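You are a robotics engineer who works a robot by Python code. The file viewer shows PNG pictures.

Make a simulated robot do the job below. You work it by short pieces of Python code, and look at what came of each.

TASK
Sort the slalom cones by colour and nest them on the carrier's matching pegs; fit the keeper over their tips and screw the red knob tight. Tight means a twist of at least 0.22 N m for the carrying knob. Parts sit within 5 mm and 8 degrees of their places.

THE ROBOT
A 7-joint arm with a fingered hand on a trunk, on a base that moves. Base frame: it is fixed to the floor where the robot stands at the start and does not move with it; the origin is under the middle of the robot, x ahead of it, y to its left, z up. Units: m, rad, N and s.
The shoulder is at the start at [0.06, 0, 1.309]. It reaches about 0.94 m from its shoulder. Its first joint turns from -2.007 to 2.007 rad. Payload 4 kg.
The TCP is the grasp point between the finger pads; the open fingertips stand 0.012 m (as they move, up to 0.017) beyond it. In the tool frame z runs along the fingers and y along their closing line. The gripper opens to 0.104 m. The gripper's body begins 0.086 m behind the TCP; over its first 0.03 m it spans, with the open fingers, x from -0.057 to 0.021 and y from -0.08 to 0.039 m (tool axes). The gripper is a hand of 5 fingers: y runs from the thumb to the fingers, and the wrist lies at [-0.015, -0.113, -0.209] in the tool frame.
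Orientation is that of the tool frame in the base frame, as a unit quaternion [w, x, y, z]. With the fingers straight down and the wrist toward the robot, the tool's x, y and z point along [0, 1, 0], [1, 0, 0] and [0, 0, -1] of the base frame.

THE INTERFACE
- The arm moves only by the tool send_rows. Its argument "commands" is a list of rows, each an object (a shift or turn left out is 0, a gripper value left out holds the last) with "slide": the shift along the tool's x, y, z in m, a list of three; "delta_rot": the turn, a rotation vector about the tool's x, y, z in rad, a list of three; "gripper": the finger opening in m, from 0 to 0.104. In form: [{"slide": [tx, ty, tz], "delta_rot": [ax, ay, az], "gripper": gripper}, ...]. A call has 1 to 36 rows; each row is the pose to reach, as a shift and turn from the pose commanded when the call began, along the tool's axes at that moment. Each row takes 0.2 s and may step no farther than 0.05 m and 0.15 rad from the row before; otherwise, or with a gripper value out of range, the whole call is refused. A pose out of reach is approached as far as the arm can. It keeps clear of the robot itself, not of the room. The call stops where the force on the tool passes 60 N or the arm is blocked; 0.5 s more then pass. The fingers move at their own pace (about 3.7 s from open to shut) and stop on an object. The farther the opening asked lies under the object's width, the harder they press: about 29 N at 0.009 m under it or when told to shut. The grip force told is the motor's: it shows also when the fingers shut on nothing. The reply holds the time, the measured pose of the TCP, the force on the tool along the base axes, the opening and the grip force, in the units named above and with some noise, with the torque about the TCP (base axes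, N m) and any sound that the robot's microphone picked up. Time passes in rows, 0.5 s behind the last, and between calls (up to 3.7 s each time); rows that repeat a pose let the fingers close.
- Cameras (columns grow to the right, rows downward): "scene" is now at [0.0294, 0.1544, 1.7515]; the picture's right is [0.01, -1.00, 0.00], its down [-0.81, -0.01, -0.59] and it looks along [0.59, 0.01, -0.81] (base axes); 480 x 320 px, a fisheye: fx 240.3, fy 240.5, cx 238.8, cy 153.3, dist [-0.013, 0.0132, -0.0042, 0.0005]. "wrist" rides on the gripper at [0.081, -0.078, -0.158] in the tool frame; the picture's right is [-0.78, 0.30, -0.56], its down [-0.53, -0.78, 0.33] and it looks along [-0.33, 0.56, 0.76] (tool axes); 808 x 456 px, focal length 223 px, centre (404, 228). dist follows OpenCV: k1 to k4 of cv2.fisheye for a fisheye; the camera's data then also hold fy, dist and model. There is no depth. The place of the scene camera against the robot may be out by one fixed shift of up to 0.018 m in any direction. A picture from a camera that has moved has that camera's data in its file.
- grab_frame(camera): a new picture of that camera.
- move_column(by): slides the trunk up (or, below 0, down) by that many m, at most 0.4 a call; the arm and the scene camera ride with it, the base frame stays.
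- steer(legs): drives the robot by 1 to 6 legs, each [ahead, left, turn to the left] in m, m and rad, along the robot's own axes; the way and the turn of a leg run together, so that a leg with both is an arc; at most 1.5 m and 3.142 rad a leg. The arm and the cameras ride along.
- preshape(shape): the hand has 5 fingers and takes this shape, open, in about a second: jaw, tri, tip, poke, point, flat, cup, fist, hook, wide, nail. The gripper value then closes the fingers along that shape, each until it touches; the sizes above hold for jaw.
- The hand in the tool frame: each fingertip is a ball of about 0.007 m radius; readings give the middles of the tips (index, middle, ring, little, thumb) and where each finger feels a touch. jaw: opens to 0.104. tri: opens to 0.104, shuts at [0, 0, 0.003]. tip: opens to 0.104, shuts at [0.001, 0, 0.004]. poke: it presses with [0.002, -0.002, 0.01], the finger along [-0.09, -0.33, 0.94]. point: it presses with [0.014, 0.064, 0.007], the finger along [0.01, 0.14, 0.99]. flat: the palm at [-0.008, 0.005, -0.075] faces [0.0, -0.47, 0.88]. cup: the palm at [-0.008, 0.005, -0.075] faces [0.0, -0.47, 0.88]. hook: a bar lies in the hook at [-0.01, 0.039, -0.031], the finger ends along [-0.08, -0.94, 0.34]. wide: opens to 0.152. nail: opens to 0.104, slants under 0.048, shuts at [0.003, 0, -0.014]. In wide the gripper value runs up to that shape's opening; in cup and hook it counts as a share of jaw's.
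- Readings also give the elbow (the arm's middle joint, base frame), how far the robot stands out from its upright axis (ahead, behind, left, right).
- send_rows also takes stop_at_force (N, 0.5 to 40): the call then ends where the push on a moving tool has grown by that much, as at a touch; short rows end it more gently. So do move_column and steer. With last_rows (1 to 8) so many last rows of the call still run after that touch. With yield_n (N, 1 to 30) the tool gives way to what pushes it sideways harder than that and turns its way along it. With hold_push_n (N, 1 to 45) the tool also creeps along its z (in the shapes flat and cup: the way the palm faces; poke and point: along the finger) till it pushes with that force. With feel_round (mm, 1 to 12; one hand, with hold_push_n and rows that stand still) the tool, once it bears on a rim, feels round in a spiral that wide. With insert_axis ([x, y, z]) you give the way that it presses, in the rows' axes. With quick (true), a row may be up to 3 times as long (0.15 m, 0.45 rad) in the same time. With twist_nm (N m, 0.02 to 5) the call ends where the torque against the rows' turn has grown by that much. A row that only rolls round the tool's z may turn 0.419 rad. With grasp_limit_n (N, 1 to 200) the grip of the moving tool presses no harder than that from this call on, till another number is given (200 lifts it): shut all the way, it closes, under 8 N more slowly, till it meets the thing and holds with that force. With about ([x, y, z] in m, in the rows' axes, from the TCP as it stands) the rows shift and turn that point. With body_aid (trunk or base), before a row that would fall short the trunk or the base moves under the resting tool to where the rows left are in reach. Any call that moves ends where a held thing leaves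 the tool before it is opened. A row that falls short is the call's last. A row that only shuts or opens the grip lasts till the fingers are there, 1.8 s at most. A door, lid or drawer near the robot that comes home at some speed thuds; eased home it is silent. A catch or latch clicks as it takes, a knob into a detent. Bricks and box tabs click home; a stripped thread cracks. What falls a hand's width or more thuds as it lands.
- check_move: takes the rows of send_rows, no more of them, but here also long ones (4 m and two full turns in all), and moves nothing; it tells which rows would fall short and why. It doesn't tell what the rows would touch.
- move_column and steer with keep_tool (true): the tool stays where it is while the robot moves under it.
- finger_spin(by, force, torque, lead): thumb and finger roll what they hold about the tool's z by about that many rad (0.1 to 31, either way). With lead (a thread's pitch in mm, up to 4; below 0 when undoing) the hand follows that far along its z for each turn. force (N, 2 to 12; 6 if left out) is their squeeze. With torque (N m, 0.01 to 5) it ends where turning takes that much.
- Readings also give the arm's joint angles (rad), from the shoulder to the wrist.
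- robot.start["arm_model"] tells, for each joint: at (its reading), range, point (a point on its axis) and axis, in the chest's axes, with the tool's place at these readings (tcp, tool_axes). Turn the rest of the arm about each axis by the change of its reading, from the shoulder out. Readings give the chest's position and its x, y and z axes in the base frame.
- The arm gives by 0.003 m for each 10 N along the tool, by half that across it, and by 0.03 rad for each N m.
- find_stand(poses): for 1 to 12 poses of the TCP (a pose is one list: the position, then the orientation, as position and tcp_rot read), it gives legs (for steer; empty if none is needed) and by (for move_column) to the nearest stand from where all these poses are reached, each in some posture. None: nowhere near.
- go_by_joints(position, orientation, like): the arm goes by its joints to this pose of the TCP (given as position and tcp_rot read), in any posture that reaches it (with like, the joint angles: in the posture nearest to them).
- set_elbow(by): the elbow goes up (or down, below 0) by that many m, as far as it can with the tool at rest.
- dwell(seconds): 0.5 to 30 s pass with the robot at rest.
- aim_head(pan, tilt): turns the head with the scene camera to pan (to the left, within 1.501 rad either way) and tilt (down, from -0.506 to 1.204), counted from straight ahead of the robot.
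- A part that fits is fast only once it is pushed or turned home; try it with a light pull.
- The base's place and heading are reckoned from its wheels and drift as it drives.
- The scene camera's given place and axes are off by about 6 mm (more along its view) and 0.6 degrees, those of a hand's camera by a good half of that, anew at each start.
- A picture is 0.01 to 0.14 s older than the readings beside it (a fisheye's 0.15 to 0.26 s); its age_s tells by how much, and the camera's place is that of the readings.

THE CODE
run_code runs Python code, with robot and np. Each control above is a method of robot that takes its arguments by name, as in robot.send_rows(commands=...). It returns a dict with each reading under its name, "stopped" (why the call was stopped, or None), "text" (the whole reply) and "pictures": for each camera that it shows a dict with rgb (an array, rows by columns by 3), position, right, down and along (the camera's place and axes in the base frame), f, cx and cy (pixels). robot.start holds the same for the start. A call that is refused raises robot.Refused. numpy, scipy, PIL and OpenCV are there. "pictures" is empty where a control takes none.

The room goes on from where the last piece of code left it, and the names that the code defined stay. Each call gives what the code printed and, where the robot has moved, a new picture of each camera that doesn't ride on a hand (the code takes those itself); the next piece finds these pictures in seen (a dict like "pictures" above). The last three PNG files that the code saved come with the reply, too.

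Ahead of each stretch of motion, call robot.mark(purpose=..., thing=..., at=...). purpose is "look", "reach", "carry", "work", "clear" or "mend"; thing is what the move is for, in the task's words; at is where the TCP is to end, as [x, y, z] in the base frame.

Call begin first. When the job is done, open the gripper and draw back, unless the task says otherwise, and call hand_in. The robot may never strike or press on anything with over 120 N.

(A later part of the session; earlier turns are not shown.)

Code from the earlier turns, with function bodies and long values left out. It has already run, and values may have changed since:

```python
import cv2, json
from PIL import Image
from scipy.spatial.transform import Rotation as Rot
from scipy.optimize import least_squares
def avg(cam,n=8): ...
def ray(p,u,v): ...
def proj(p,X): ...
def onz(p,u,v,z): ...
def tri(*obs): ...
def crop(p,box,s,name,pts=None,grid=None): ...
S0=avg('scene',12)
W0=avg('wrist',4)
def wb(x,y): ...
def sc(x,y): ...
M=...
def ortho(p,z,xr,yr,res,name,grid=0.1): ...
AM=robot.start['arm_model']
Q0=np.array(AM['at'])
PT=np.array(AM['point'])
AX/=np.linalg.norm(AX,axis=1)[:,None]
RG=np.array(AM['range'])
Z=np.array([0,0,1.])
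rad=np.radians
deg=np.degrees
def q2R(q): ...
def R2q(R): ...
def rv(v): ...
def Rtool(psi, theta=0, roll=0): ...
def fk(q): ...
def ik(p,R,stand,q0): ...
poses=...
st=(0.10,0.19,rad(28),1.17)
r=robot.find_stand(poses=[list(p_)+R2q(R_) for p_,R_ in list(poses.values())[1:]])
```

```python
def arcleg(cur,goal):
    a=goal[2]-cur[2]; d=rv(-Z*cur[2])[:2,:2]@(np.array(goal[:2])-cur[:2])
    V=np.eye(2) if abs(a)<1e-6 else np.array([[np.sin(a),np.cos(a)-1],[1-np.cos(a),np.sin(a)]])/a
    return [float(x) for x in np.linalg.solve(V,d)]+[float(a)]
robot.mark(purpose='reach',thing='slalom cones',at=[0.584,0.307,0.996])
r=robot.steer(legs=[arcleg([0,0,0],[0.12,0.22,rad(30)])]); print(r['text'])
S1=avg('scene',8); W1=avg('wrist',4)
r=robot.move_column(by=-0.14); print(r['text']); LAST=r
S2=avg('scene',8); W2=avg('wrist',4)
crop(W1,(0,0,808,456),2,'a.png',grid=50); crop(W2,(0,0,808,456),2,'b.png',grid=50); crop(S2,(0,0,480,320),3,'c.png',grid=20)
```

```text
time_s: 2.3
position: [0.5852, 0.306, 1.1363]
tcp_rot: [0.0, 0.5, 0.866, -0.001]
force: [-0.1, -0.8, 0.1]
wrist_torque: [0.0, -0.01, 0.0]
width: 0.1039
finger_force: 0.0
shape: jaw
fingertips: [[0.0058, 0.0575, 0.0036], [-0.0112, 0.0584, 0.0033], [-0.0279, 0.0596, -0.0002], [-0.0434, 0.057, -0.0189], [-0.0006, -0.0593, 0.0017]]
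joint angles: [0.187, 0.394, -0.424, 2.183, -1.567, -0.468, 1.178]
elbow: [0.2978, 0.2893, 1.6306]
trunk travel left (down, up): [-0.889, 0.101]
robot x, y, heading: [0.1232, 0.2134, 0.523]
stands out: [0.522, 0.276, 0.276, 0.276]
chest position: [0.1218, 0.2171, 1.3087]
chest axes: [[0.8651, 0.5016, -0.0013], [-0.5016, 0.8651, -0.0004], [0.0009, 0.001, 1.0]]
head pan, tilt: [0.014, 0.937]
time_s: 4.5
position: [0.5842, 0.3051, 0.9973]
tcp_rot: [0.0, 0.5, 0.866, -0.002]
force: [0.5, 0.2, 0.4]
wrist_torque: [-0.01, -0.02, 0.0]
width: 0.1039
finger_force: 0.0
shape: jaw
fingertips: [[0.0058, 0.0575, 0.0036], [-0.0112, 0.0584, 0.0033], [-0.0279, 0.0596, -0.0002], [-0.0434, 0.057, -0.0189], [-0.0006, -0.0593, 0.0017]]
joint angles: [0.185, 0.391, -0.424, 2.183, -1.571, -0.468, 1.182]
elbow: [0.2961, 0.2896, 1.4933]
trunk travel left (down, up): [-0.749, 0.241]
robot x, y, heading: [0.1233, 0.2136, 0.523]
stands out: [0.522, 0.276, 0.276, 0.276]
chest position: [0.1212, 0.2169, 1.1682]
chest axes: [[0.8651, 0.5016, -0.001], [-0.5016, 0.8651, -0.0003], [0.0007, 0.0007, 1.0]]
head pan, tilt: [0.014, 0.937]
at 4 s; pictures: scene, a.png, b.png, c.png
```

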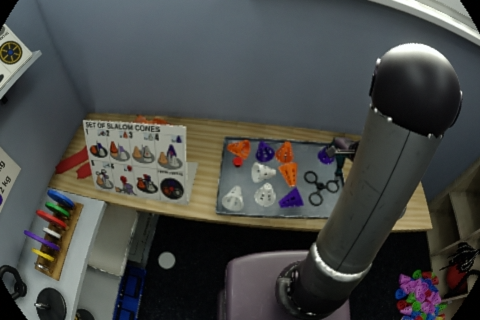

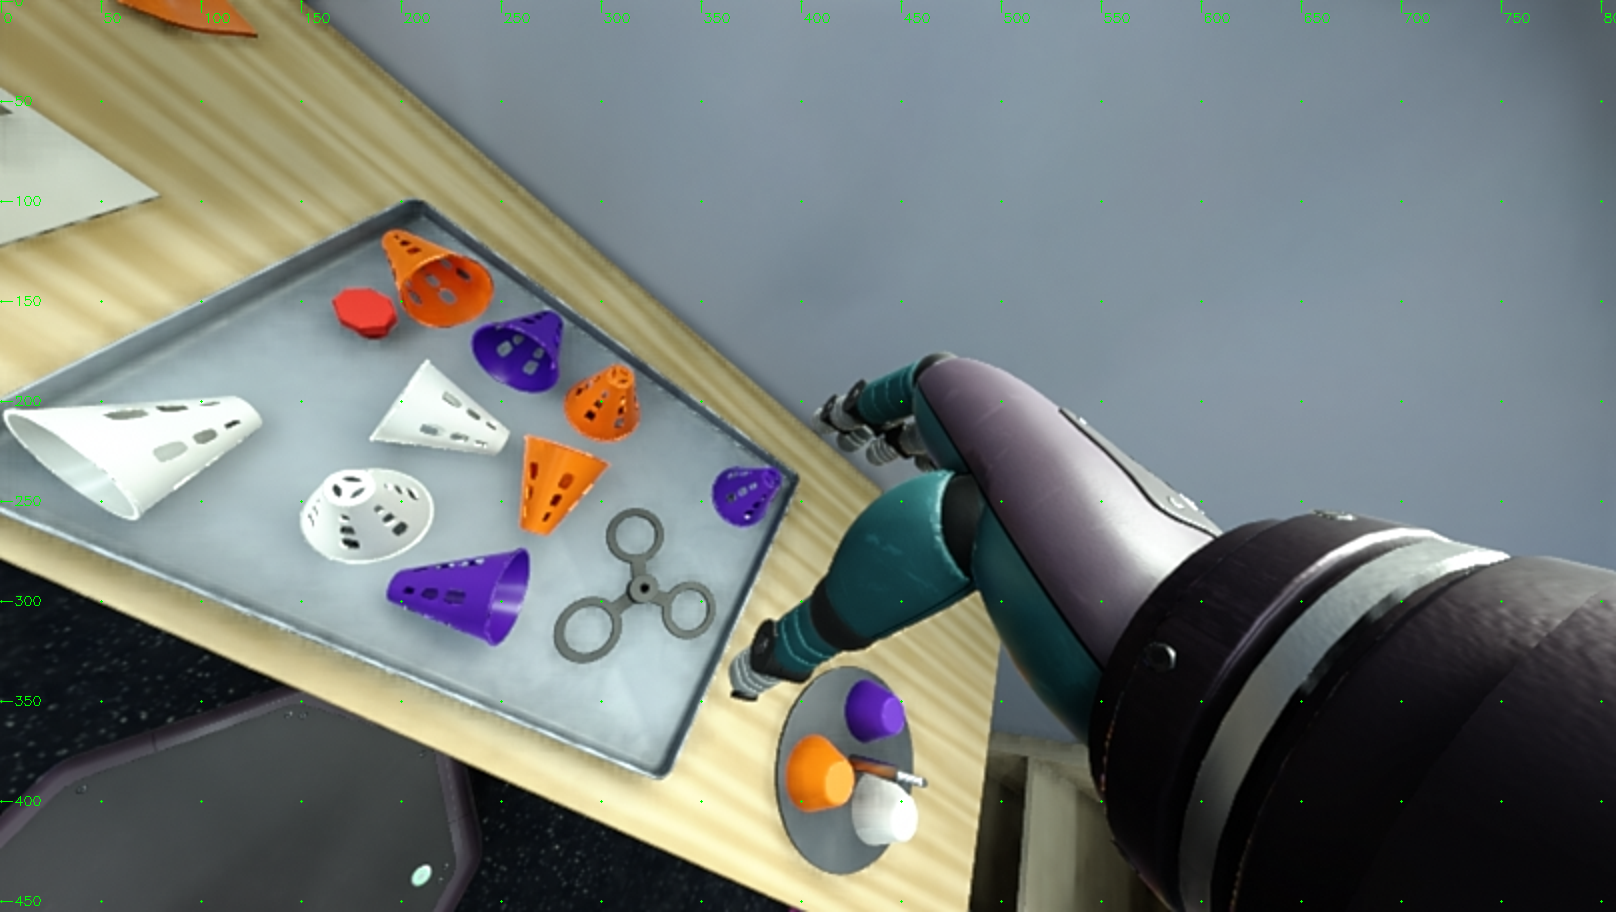

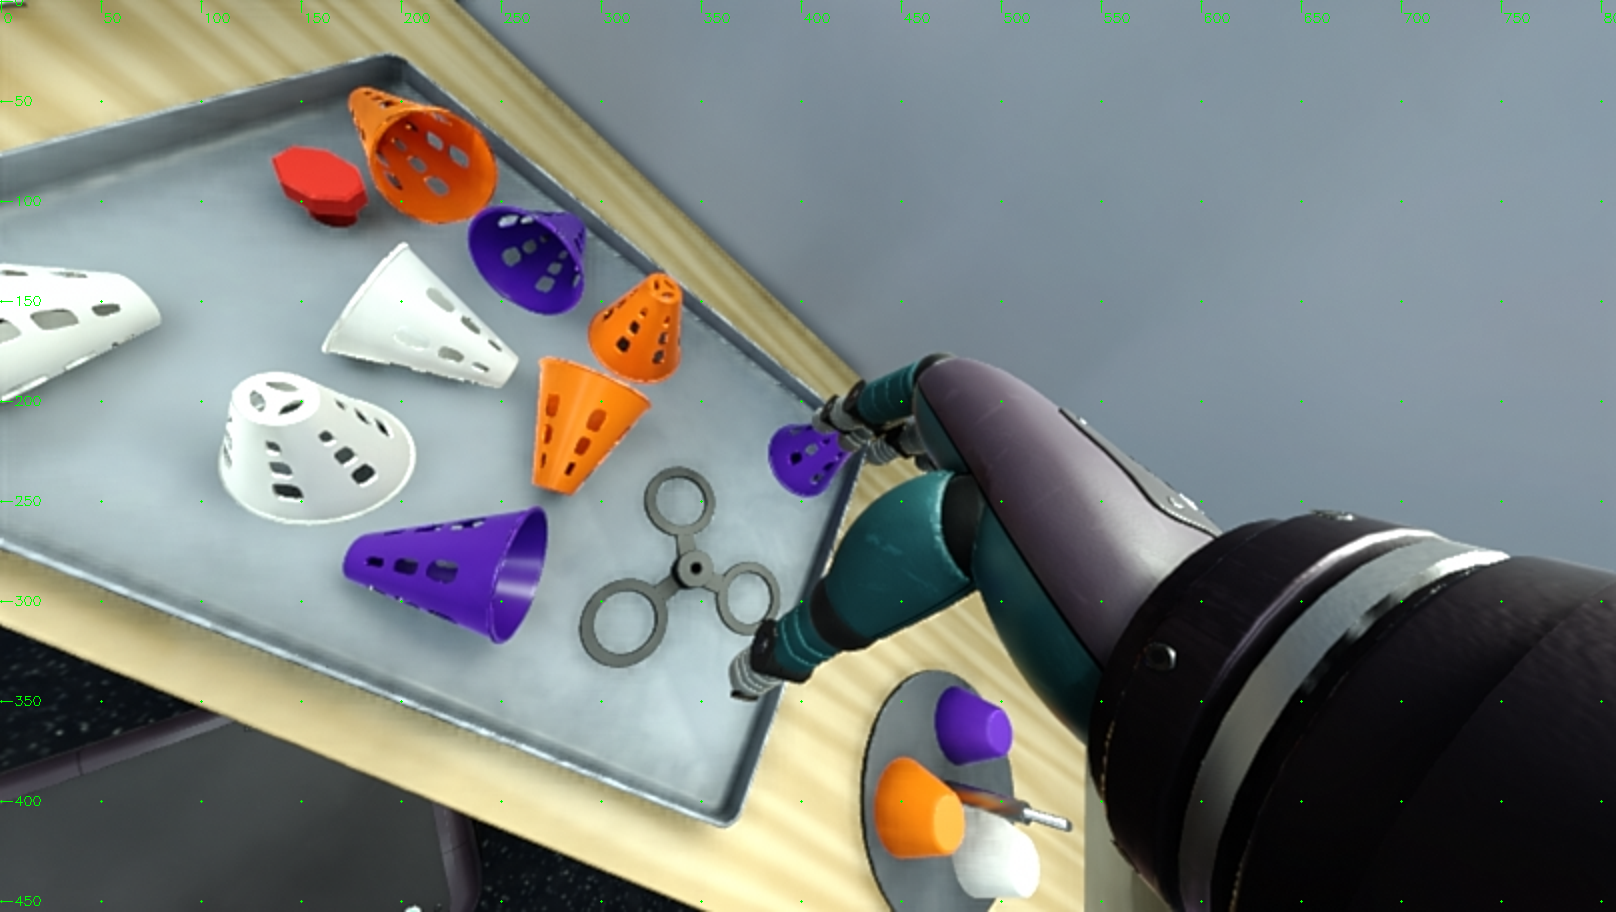

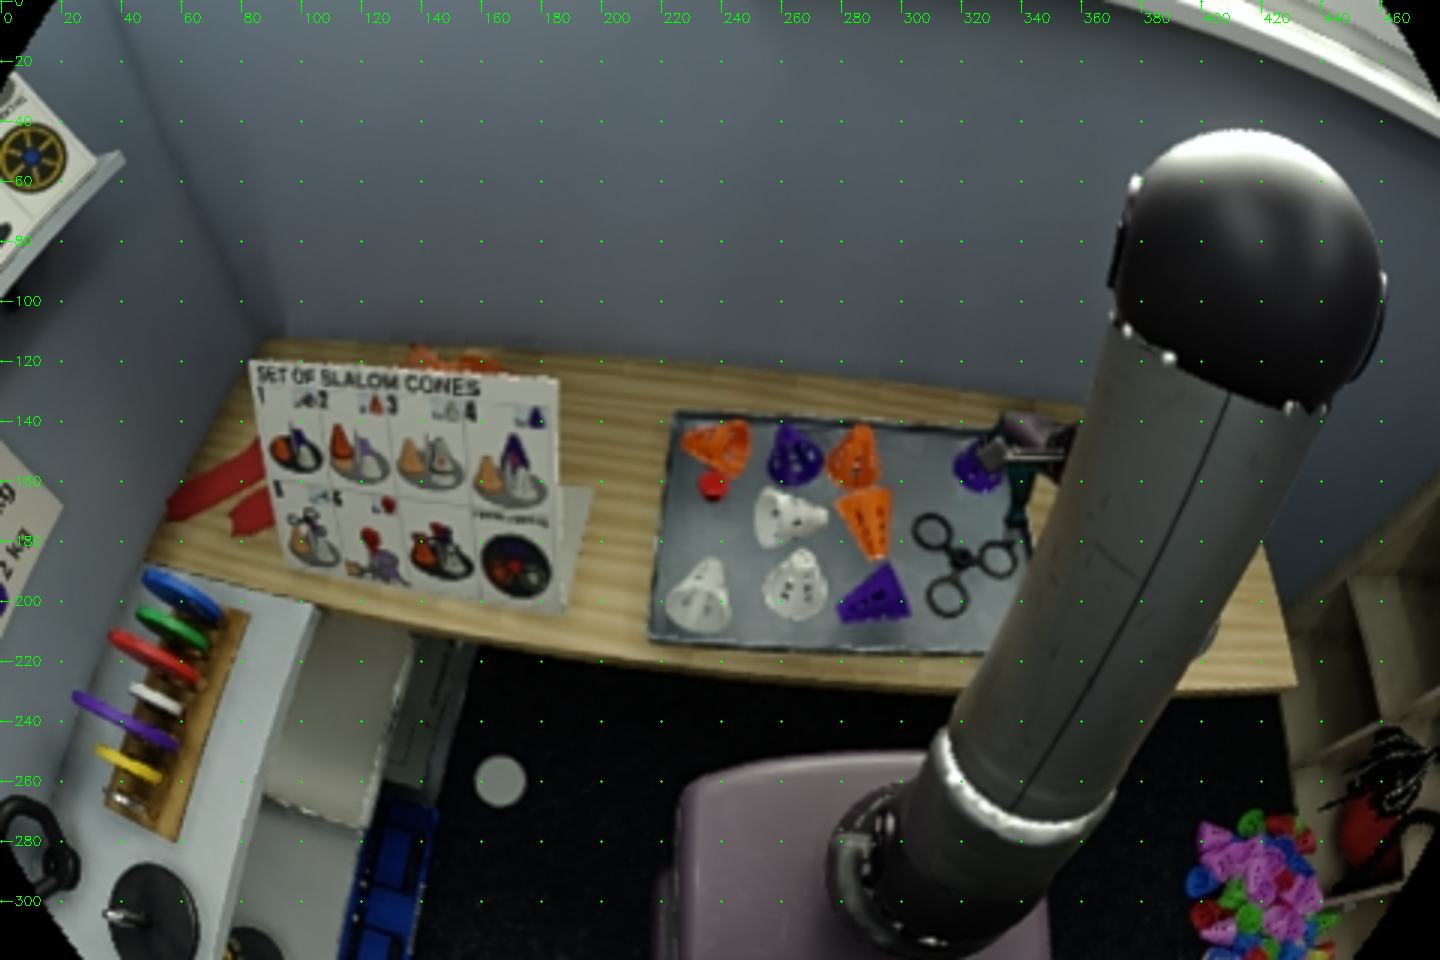

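```python
def P2x(p,x,y,s=2): return (p,x/s-.5,y/s-.5)
M={'W1tip':((349,486),(274,398)),'O1tip':((621,376),(663,289)),'hub':((645,588),(696,568)),'knob':((364,309),(319,174)),'k1':((635,535),(679,501)),'k3':((587,629),(623,622)),
'orange':((839,781),(949,822)),'purple':((892,714),(999,734)),'white':((902,822),(1024,873)),'stud':((924,783),(1069,826))}
for k,(a,b) in M.items(): print(k,tri(P2x(W1,*a),P2x(W2,*b)))
for k,a in {'orange':(1141,636),'white':(1329,692),'purple':(1252,547),'hub':(420,338),'k1':(350,256),'k3':(300,440),'stud':(1277,551)}.items():
    print(k,'with W0',tri(wb(*a),P2x(W1,*M[k][0]),P2x(W2,*M[k][1])))
print('leaflet corner',tri((S0,890/11-.5,165+108/11-.5),P2x(S2,557,379,3)))
print('leaflet bottom',tri((S0,1195/11-.5,165+755/11-.5),P2x(S2,561,603,3)))
print('leaflet far top',tri((S0,97/11-.5,165+428/11-.5),P2x(S2,249,360,3)))
crop(W2,(120,20,360,200),6,'a.png',grid=20); crop(W2,(280,225,560,456),5,'b.png',grid=20); crop(S2,(75,110,205,210),11,'c.png')
```

```text
W1tip (array([0.4627, 0.4812, 0.8796]), [0.0001, 0.0001])
O1tip (array([0.6757, 0.4978, 0.8806]), [0.0, 0.0])
hub (array([0.6032, 0.306 , 0.8338]), [0.0002, 0.0002])
knob (array([0.5291, 0.6345, 0.8419]), [0.0009, 0.0009])
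k1 (array([0.6277, 0.3563, 0.814 ]), [0.0003, 0.0003])
k3 (array([0.5443, 0.3042, 0.8314]), [0.0004, 0.0004])
orange (array([0.6539, 0.0396, 0.8659]), [0.0001, 0.0001])
purple (array([0.7477, 0.0307, 0.8643]), [0.0013, 0.0013])
white (array([ 0.6876, -0.0459,  0.8676]), [0.0002, 0.0002])
stud (array([0.6981, 0.0087, 0.9293]), [0.0003, 0.0003])
orange with W0 (array([0.6557, 0.0379, 0.8646]), [0.0022, 0.0013, 0.001])
white with W0 (array([ 0.6905, -0.0483,  0.867 ]), [0.0043, 0.0023, 0.0021])
purple with W0 (array([0.7492, 0.0296, 0.8638]), [0.0018, 0.0012, 0.0018])
hub with W0 (array([0.6054, 0.3054, 0.8294]), [0.0014, 0.001, 0.0005])
k1 with W0 (array([0.6293, 0.3563, 0.812 ]), [0.0016, 0.0011, 0.0006])
k3 with W0 (array([0.5488, 0.3023, 0.813 ]), [0.0026, 0.0019, 0.0009])
stud with W0 (array([0.7009, 0.0054, 0.9271]), [0.0017, 0.0015, 0.0003])
leaflet corner (array([0.4099, 0.7599, 1.0819]), [0.0029, 0.0029])
leaflet bottom (array([0.2566, 0.6793, 0.9018]), [0.0051, 0.0051])
leaflet far top (array([0.1501, 0.7306, 1.3618]), [0.0018, 0.0018])
at 4 s; pictures: a.png, b.png, c.png
```

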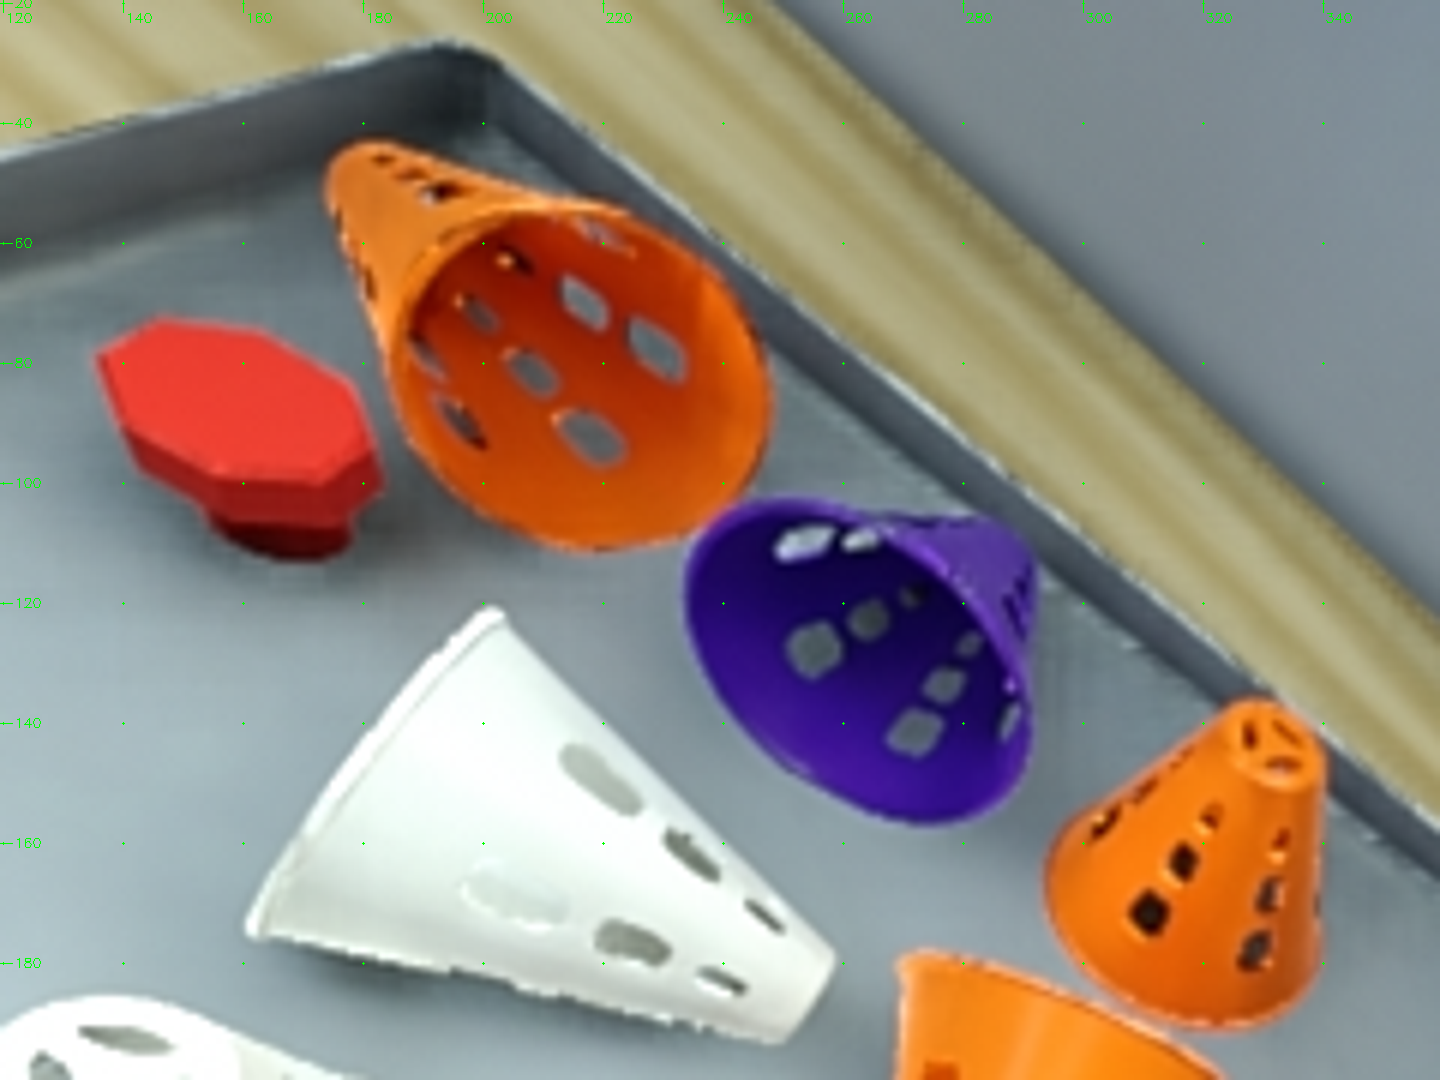

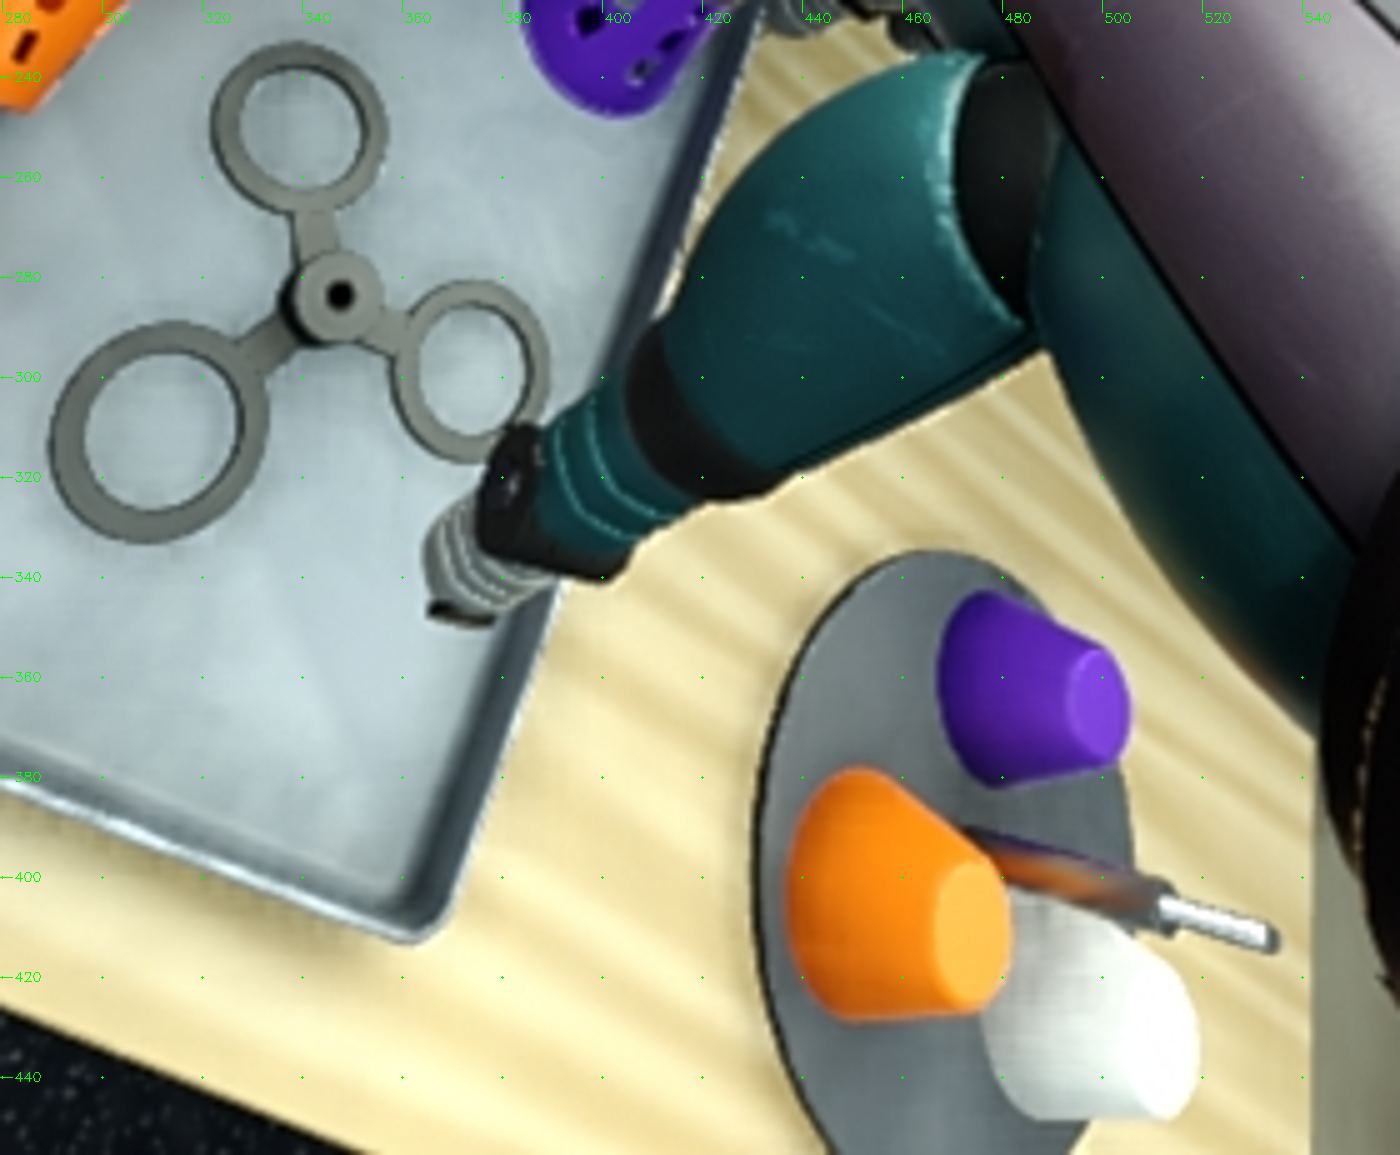

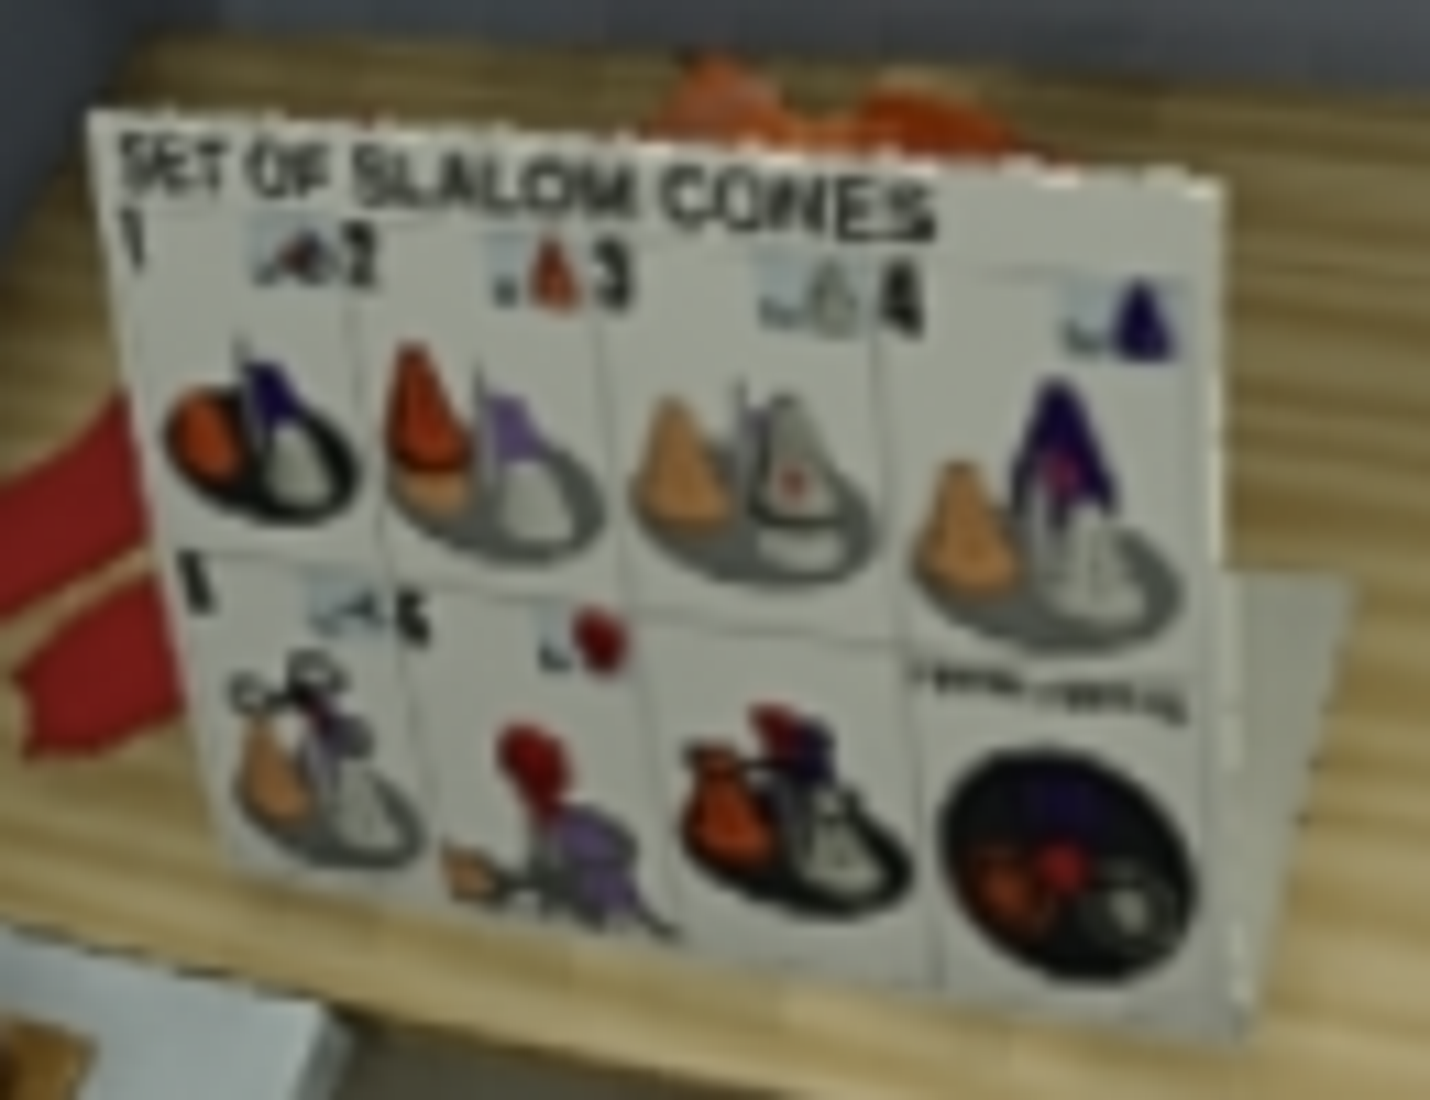

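```python
from scipy.spatial import ConvexHull
from scipy.ndimage import map_coordinates
ANG=np.linspace(0,2*np.pi,48,endpoint=False)
def circ(c,a,r,ang=ANG):
    a=np.array(a,float);a=a/np.linalg.norm(a); u=np.cross(a,[0.3,0.5,0.1]); u/=np.linalg.norm(u); v=np.cross(a,u)
    return np.array(c)+r*(np.outer(np.cos(ang),u)+np.outer(np.sin(ang),v))
def frus(b,a,Rb,Rt,H): return np.vstack([circ(b,a,Rb),circ(np.array(b)+H*np.array(a),a,Rt)])
def cmap(p,col):
    key='_m'+col
    if key not in p:
        a=p['rgb'].astype(float); R,G,B=a[...,0],a[...,1],a[...,2]
        p[key]={'O':R-G,'P':B-G,'W':np.minimum(R,B),'R':R-G,'K':-(R+G+B)/3}[col]
    return p[key]
def outline(p,P,step=2.):
    uv=proj(p,P); h=ConvexHull(uv); V=uv[h.vertices]; V=np.vstack([V,V[:1]])
    d=np.diff(V,axis=0); L=np.linalg.norm(d,axis=1); S=np.r_[0,np.cumsum(L)]
    s=np.linspace(0,S[-1],int(np.clip(S[-1]/step,12,90)),endpoint=False); i=np.searchsorted(S,s,side='right')-1
    t=d[i]/L[i,None]; return V[i]+t*(s-S[i])[:,None],np.stack([t[:,1],-t[:,0]],1)
def edges(p,P,col,w=5,thr=8):
    c,n=outline(p,P); m=cmap(p,col); s=np.arange(-w,w+.01,.25); Hh,Ww=m.shape
    ok=(c[:,0]>3)&(c[:,0]<Ww-4)&(c[:,1]>3)&(c[:,1]<Hh-4); c=c[ok];n=n[ok]
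    if not len(c): return np.zeros((0,2))
    def smp(o):
        q=c[:,None]+n[:,None]*(s+o)[None,:,None]; return map_coordinates(m,[q[...,1],q[...,0]],order=1,mode='nearest')
    g=(smp(-.8)-smp(.8)+smp(-.4)-smp(.4))/2.4; j=g.argmax(1); ok=(g.max(1)>thr)&(j>0)&(j<len(s)-1)
    return (c+n*s[j][:,None])[ok]
def sdist(p,P,E):
    if not len(E): return np.zeros(0)
    eq=ConvexHull(proj(p,P)).equations; return (E@eq[:,:2].T+eq[:,2]).max(1)
def lying(x,y,psi,zt,D):
    Rb,Rt,H=D; al=np.arctan((Rb-Rt)/H); h=np.array([np.cos(psi),np.sin(psi),0])
    return np.array([x,y,zt+Rb*np.cos(al)]),h*np.cos(al)-Z*np.sin(al)
def cpose(v,zt,D): return (np.array([v[0],v[1],zt]),Z) if len(v)==2 else lying(*v,zt,D)
CN={'O1':[.676,.498],'W1':[.463,.481],'P1':[.762,.333],'O2':[.617,.458,rad(-142)],'O3':[.597,.65,rad(88)],'W2':[.52,.548,rad(-55)],'W3':[.366,.565,rad(12)],'P2':[.622,.572,rad(38)],'P3':[.508,.37,rad(138)]}
D=np.array([.0375,.0125,.076]); ZT=.806
def show(p,objs,box,s,name,grid=None):
    pts=[outline(p,P,3)[0] for P in objs if ((P-p['position'])@p['along']).min()>0.02]
    crop(p,box,s,name,pts=np.vstack(pts) if pts else None,grid=grid)
for w in (12,8,5,3):
  for k,v in CN.items():
    Es=[edges(p,frus(*cpose(v,ZT,D),*D),k[0],w) for p in (W1,W2)]
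    s=least_squares(lambda x:np.concatenate([sdist(p,frus(*cpose(x,ZT,D),*D),E) for p,E in zip((W1,W2),Es)]),v,loss='soft_l1',x_scale=[.01,.01,.2][:len(v)]); CN[k]=list(s.x)
keys=list(CN)
for w in (4,2.5):
    Es={k:[edges(p,frus(*cpose(CN[k],ZT,D),*D),k[0],w) for p in (W1,W2)] for k in keys}
    def unp(x):
        o={};i=4
        for k in keys: n=len(CN[k]); o[k]=list(x[i:i+n]); i+=n
        return x[:3],x[3],o
    def f(x):
        d,zt,o=unp(x); return np.concatenate([sdist(p,frus(*cpose(o[k],zt,d),*d),E) for k in keys for p,E in zip((W1,W2),Es[k])])
    s=least_squares(f,np.r_[D,ZT,np.concatenate([CN[k] for k in keys])],loss='cauchy',f_scale=.7,x_scale='jac',max_nfev=15); D,ZT,CN=unp(s.x)
    print(D,ZT,np.median(abs(s.fun)))
for k,v in CN.items(): print(k,np.round(v[:2],4),np.round(deg(v[2:]),1))
objs=[frus(*cpose(v,ZT,D),*D) for v in CN.values()]
show(W2,objs,(0,20,450,340),3,'a.png'); show(W1,objs,(0,90,420,340),3,'b.png'); show(S2,objs,(200,120,360,230),8,'c.png')
```

```text
[0.03857711 0.01221396 0.080408  ] 0.8054478639282284 0.32577534625137616
[0.03857518 0.01220268 0.08057072] 0.8055178431278783 0.2771961499457234
O1 [0.6735 0.4955] []
W1 [0.4636 0.4778] []
P1 [0.7651 0.3319] []
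O2 [0.6094 0.4569] [-137.9]
O3 [0.5925 0.6378] [96.6]
W2 [0.5164 0.5505] [-47.3]
W3 [0.362  0.5585] [17.8]
P2 [0.6115 0.5584] [37.6]
P3 [0.5111 0.3628] [137.6]
at 4 s; pictures: a.png, b.png, c.png
```

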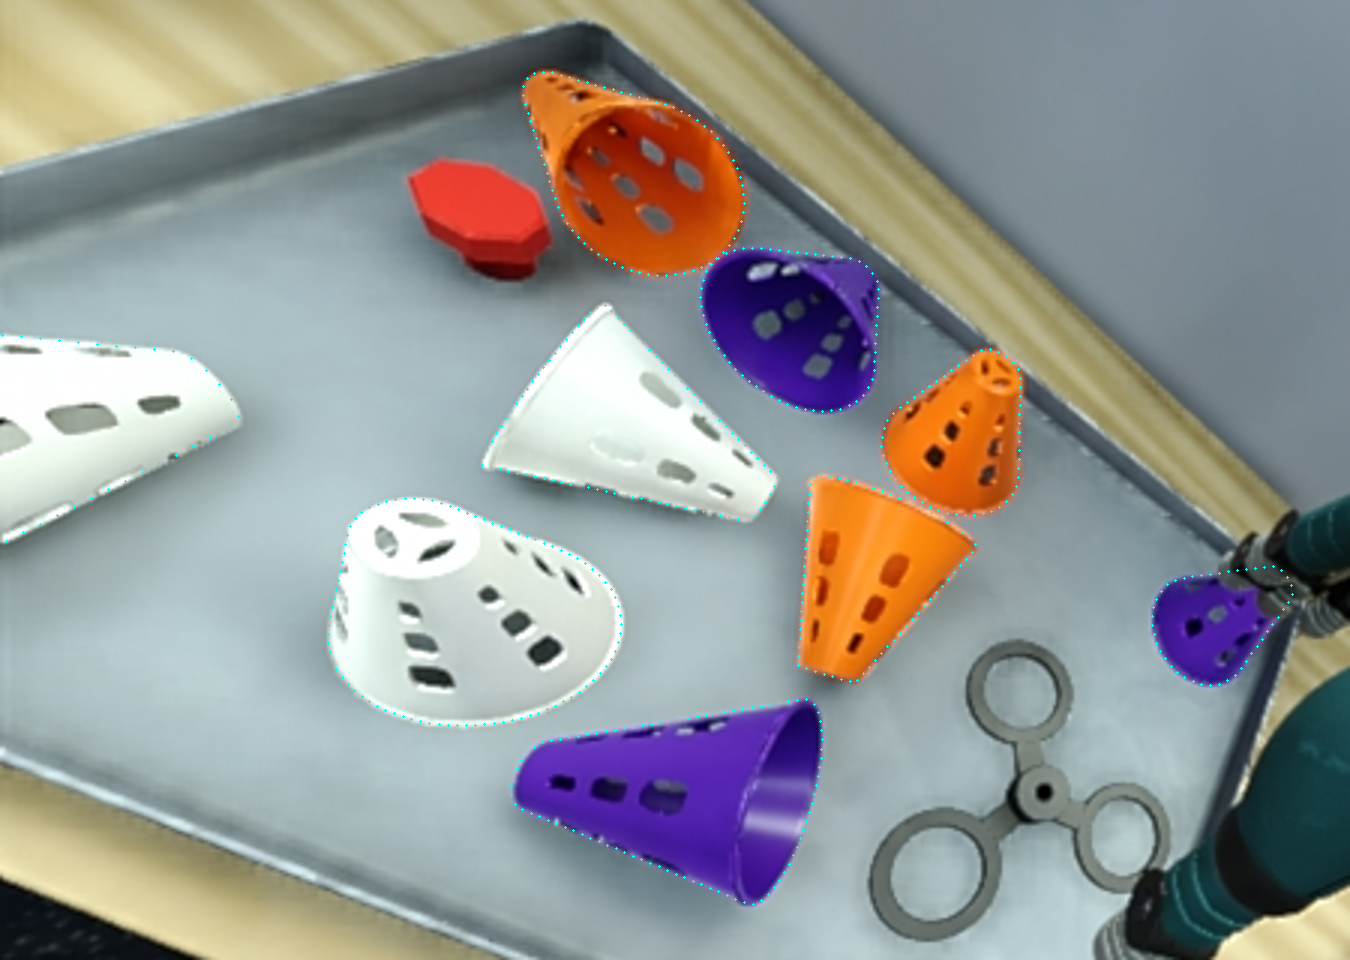

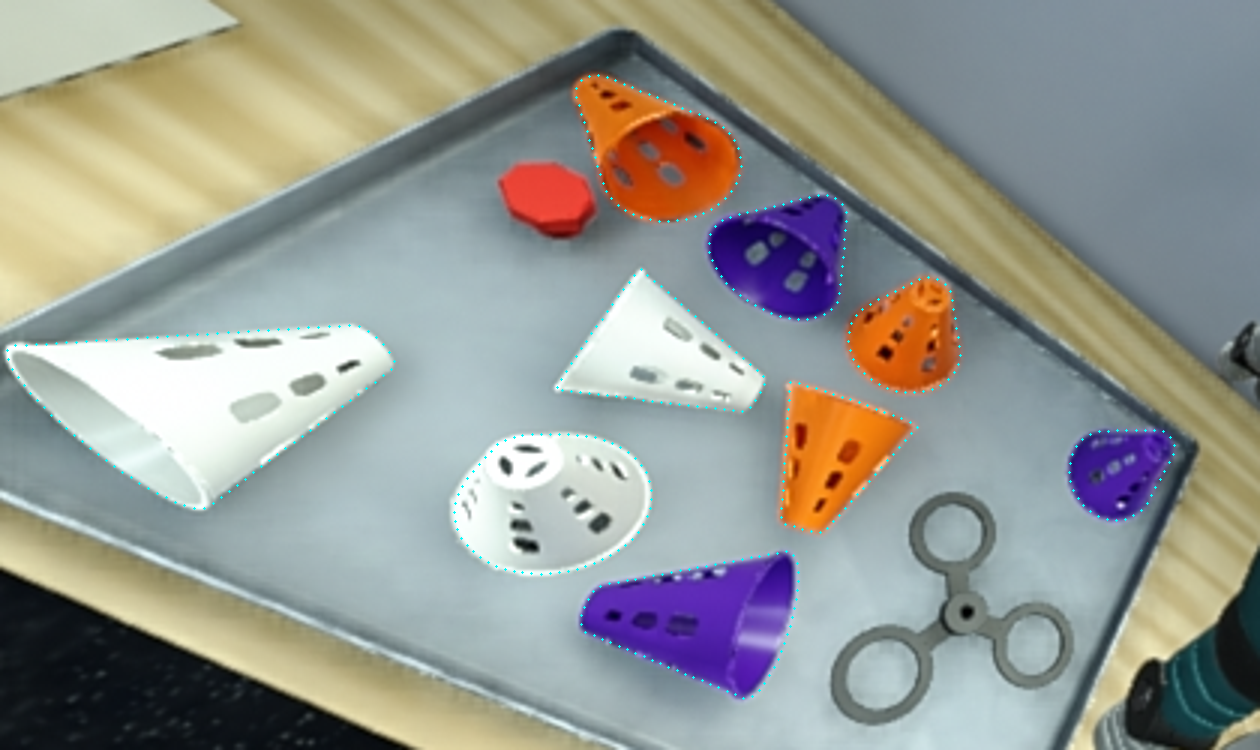

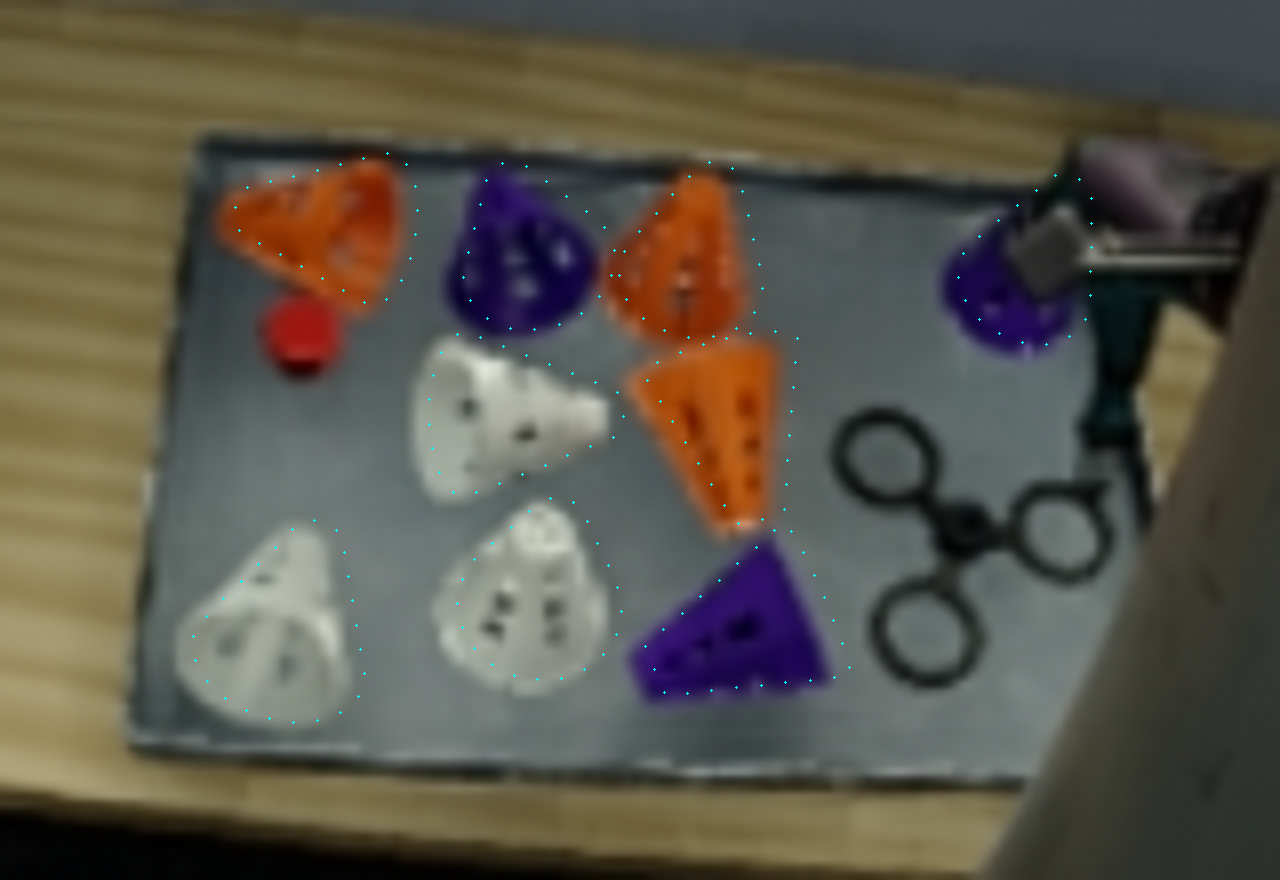

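```python
def pegs(x):
    cx,cy,zc,a0,rp,rb,rt,h=x
    return {k:frus([cx+rp*np.cos(a0+i*2*np.pi/3),cy+rp*np.sin(a0+i*2*np.pi/3),zc],Z,rb,rt,h) for i,k in enumerate('OWP')}
CAR=np.array([.698,.007,.818,rad(143),.054,.031,.016,.046])
for w in (8,5,3,2.5):
    Es={k:[edges(p,P,k,w) for p in (W1,W2)] for k,P in pegs(CAR).items()}
    s=least_squares(lambda x:np.concatenate([sdist(p,P,E) for k,P in pegs(x).items() for p,E in zip((W1,W2),Es[k])]),CAR,loss='cauchy',f_scale=.7,x_scale='jac',max_nfev=25); CAR=s.x
print(CAR.round(4),deg(CAR[3]),np.median(abs(s.fun)))
show(W2,list(pegs(CAR).values()),(410,320,560,456),6,'a.png')
robot.mark(purpose='reach',thing='standing orange cone',at=[0.6735,0.4955,0.868])
r=robot.preshape(shape='tri'); print(r['text']); LAST=r
W3=avg('wrist',3)
tips=np.array(r['position'])+np.array(r['fingertips'])@q2R(r['tcp_rot']).T
crop(W3,(300,130,600,400),4,'b.png',pts=np.vstack([proj(W3,circ(t,t-W3['position'],.007))[::3] for t in tips]))
```

```text
[0.7001 0.0059 0.8176 2.5252 0.0558 0.0342 0.0199 0.0457] 144.68222896553365 0.2558434669574581
time_s: 5.3
position: [0.5849, 0.3058, 0.9976]
tcp_rot: [0.0, 0.5, 0.866, -0.001]
force: [-0.4, -0.4, -0.1]
wrist_torque: [0.02, 0.0, 0.02]
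width: 0.1025
finger_force: 0.0
shape: tri
fingertips: [[0.009, 0.0584, 0.0036], [-0.0085, 0.0593, 0.0035], [-0.0242, -0.0063, -0.0529], [-0.0361, -0.0093, -0.0542], [-0.0006, -0.0593, 0.0017]]
joint angles: [0.187, 0.393, -0.422, 2.183, -1.567, -0.468, 1.178]
elbow: [0.298, 0.2916, 1.4913]
trunk travel left (down, up): [-0.749, 0.241]
robot x, y, heading: [0.1233, 0.2136, 0.523]
stands out: [0.522, 0.276, 0.276, 0.276]
chest position: [0.1213, 0.2168, 1.1685]
chest axes: [[0.8651, 0.5016, -0.001], [-0.5016, 0.8651, -0.0002], [0.0008, 0.0007, 1.0]]
head pan, tilt: [0.014, 0.937]
at 5 s; pictures: scene, a.png, b.png
```

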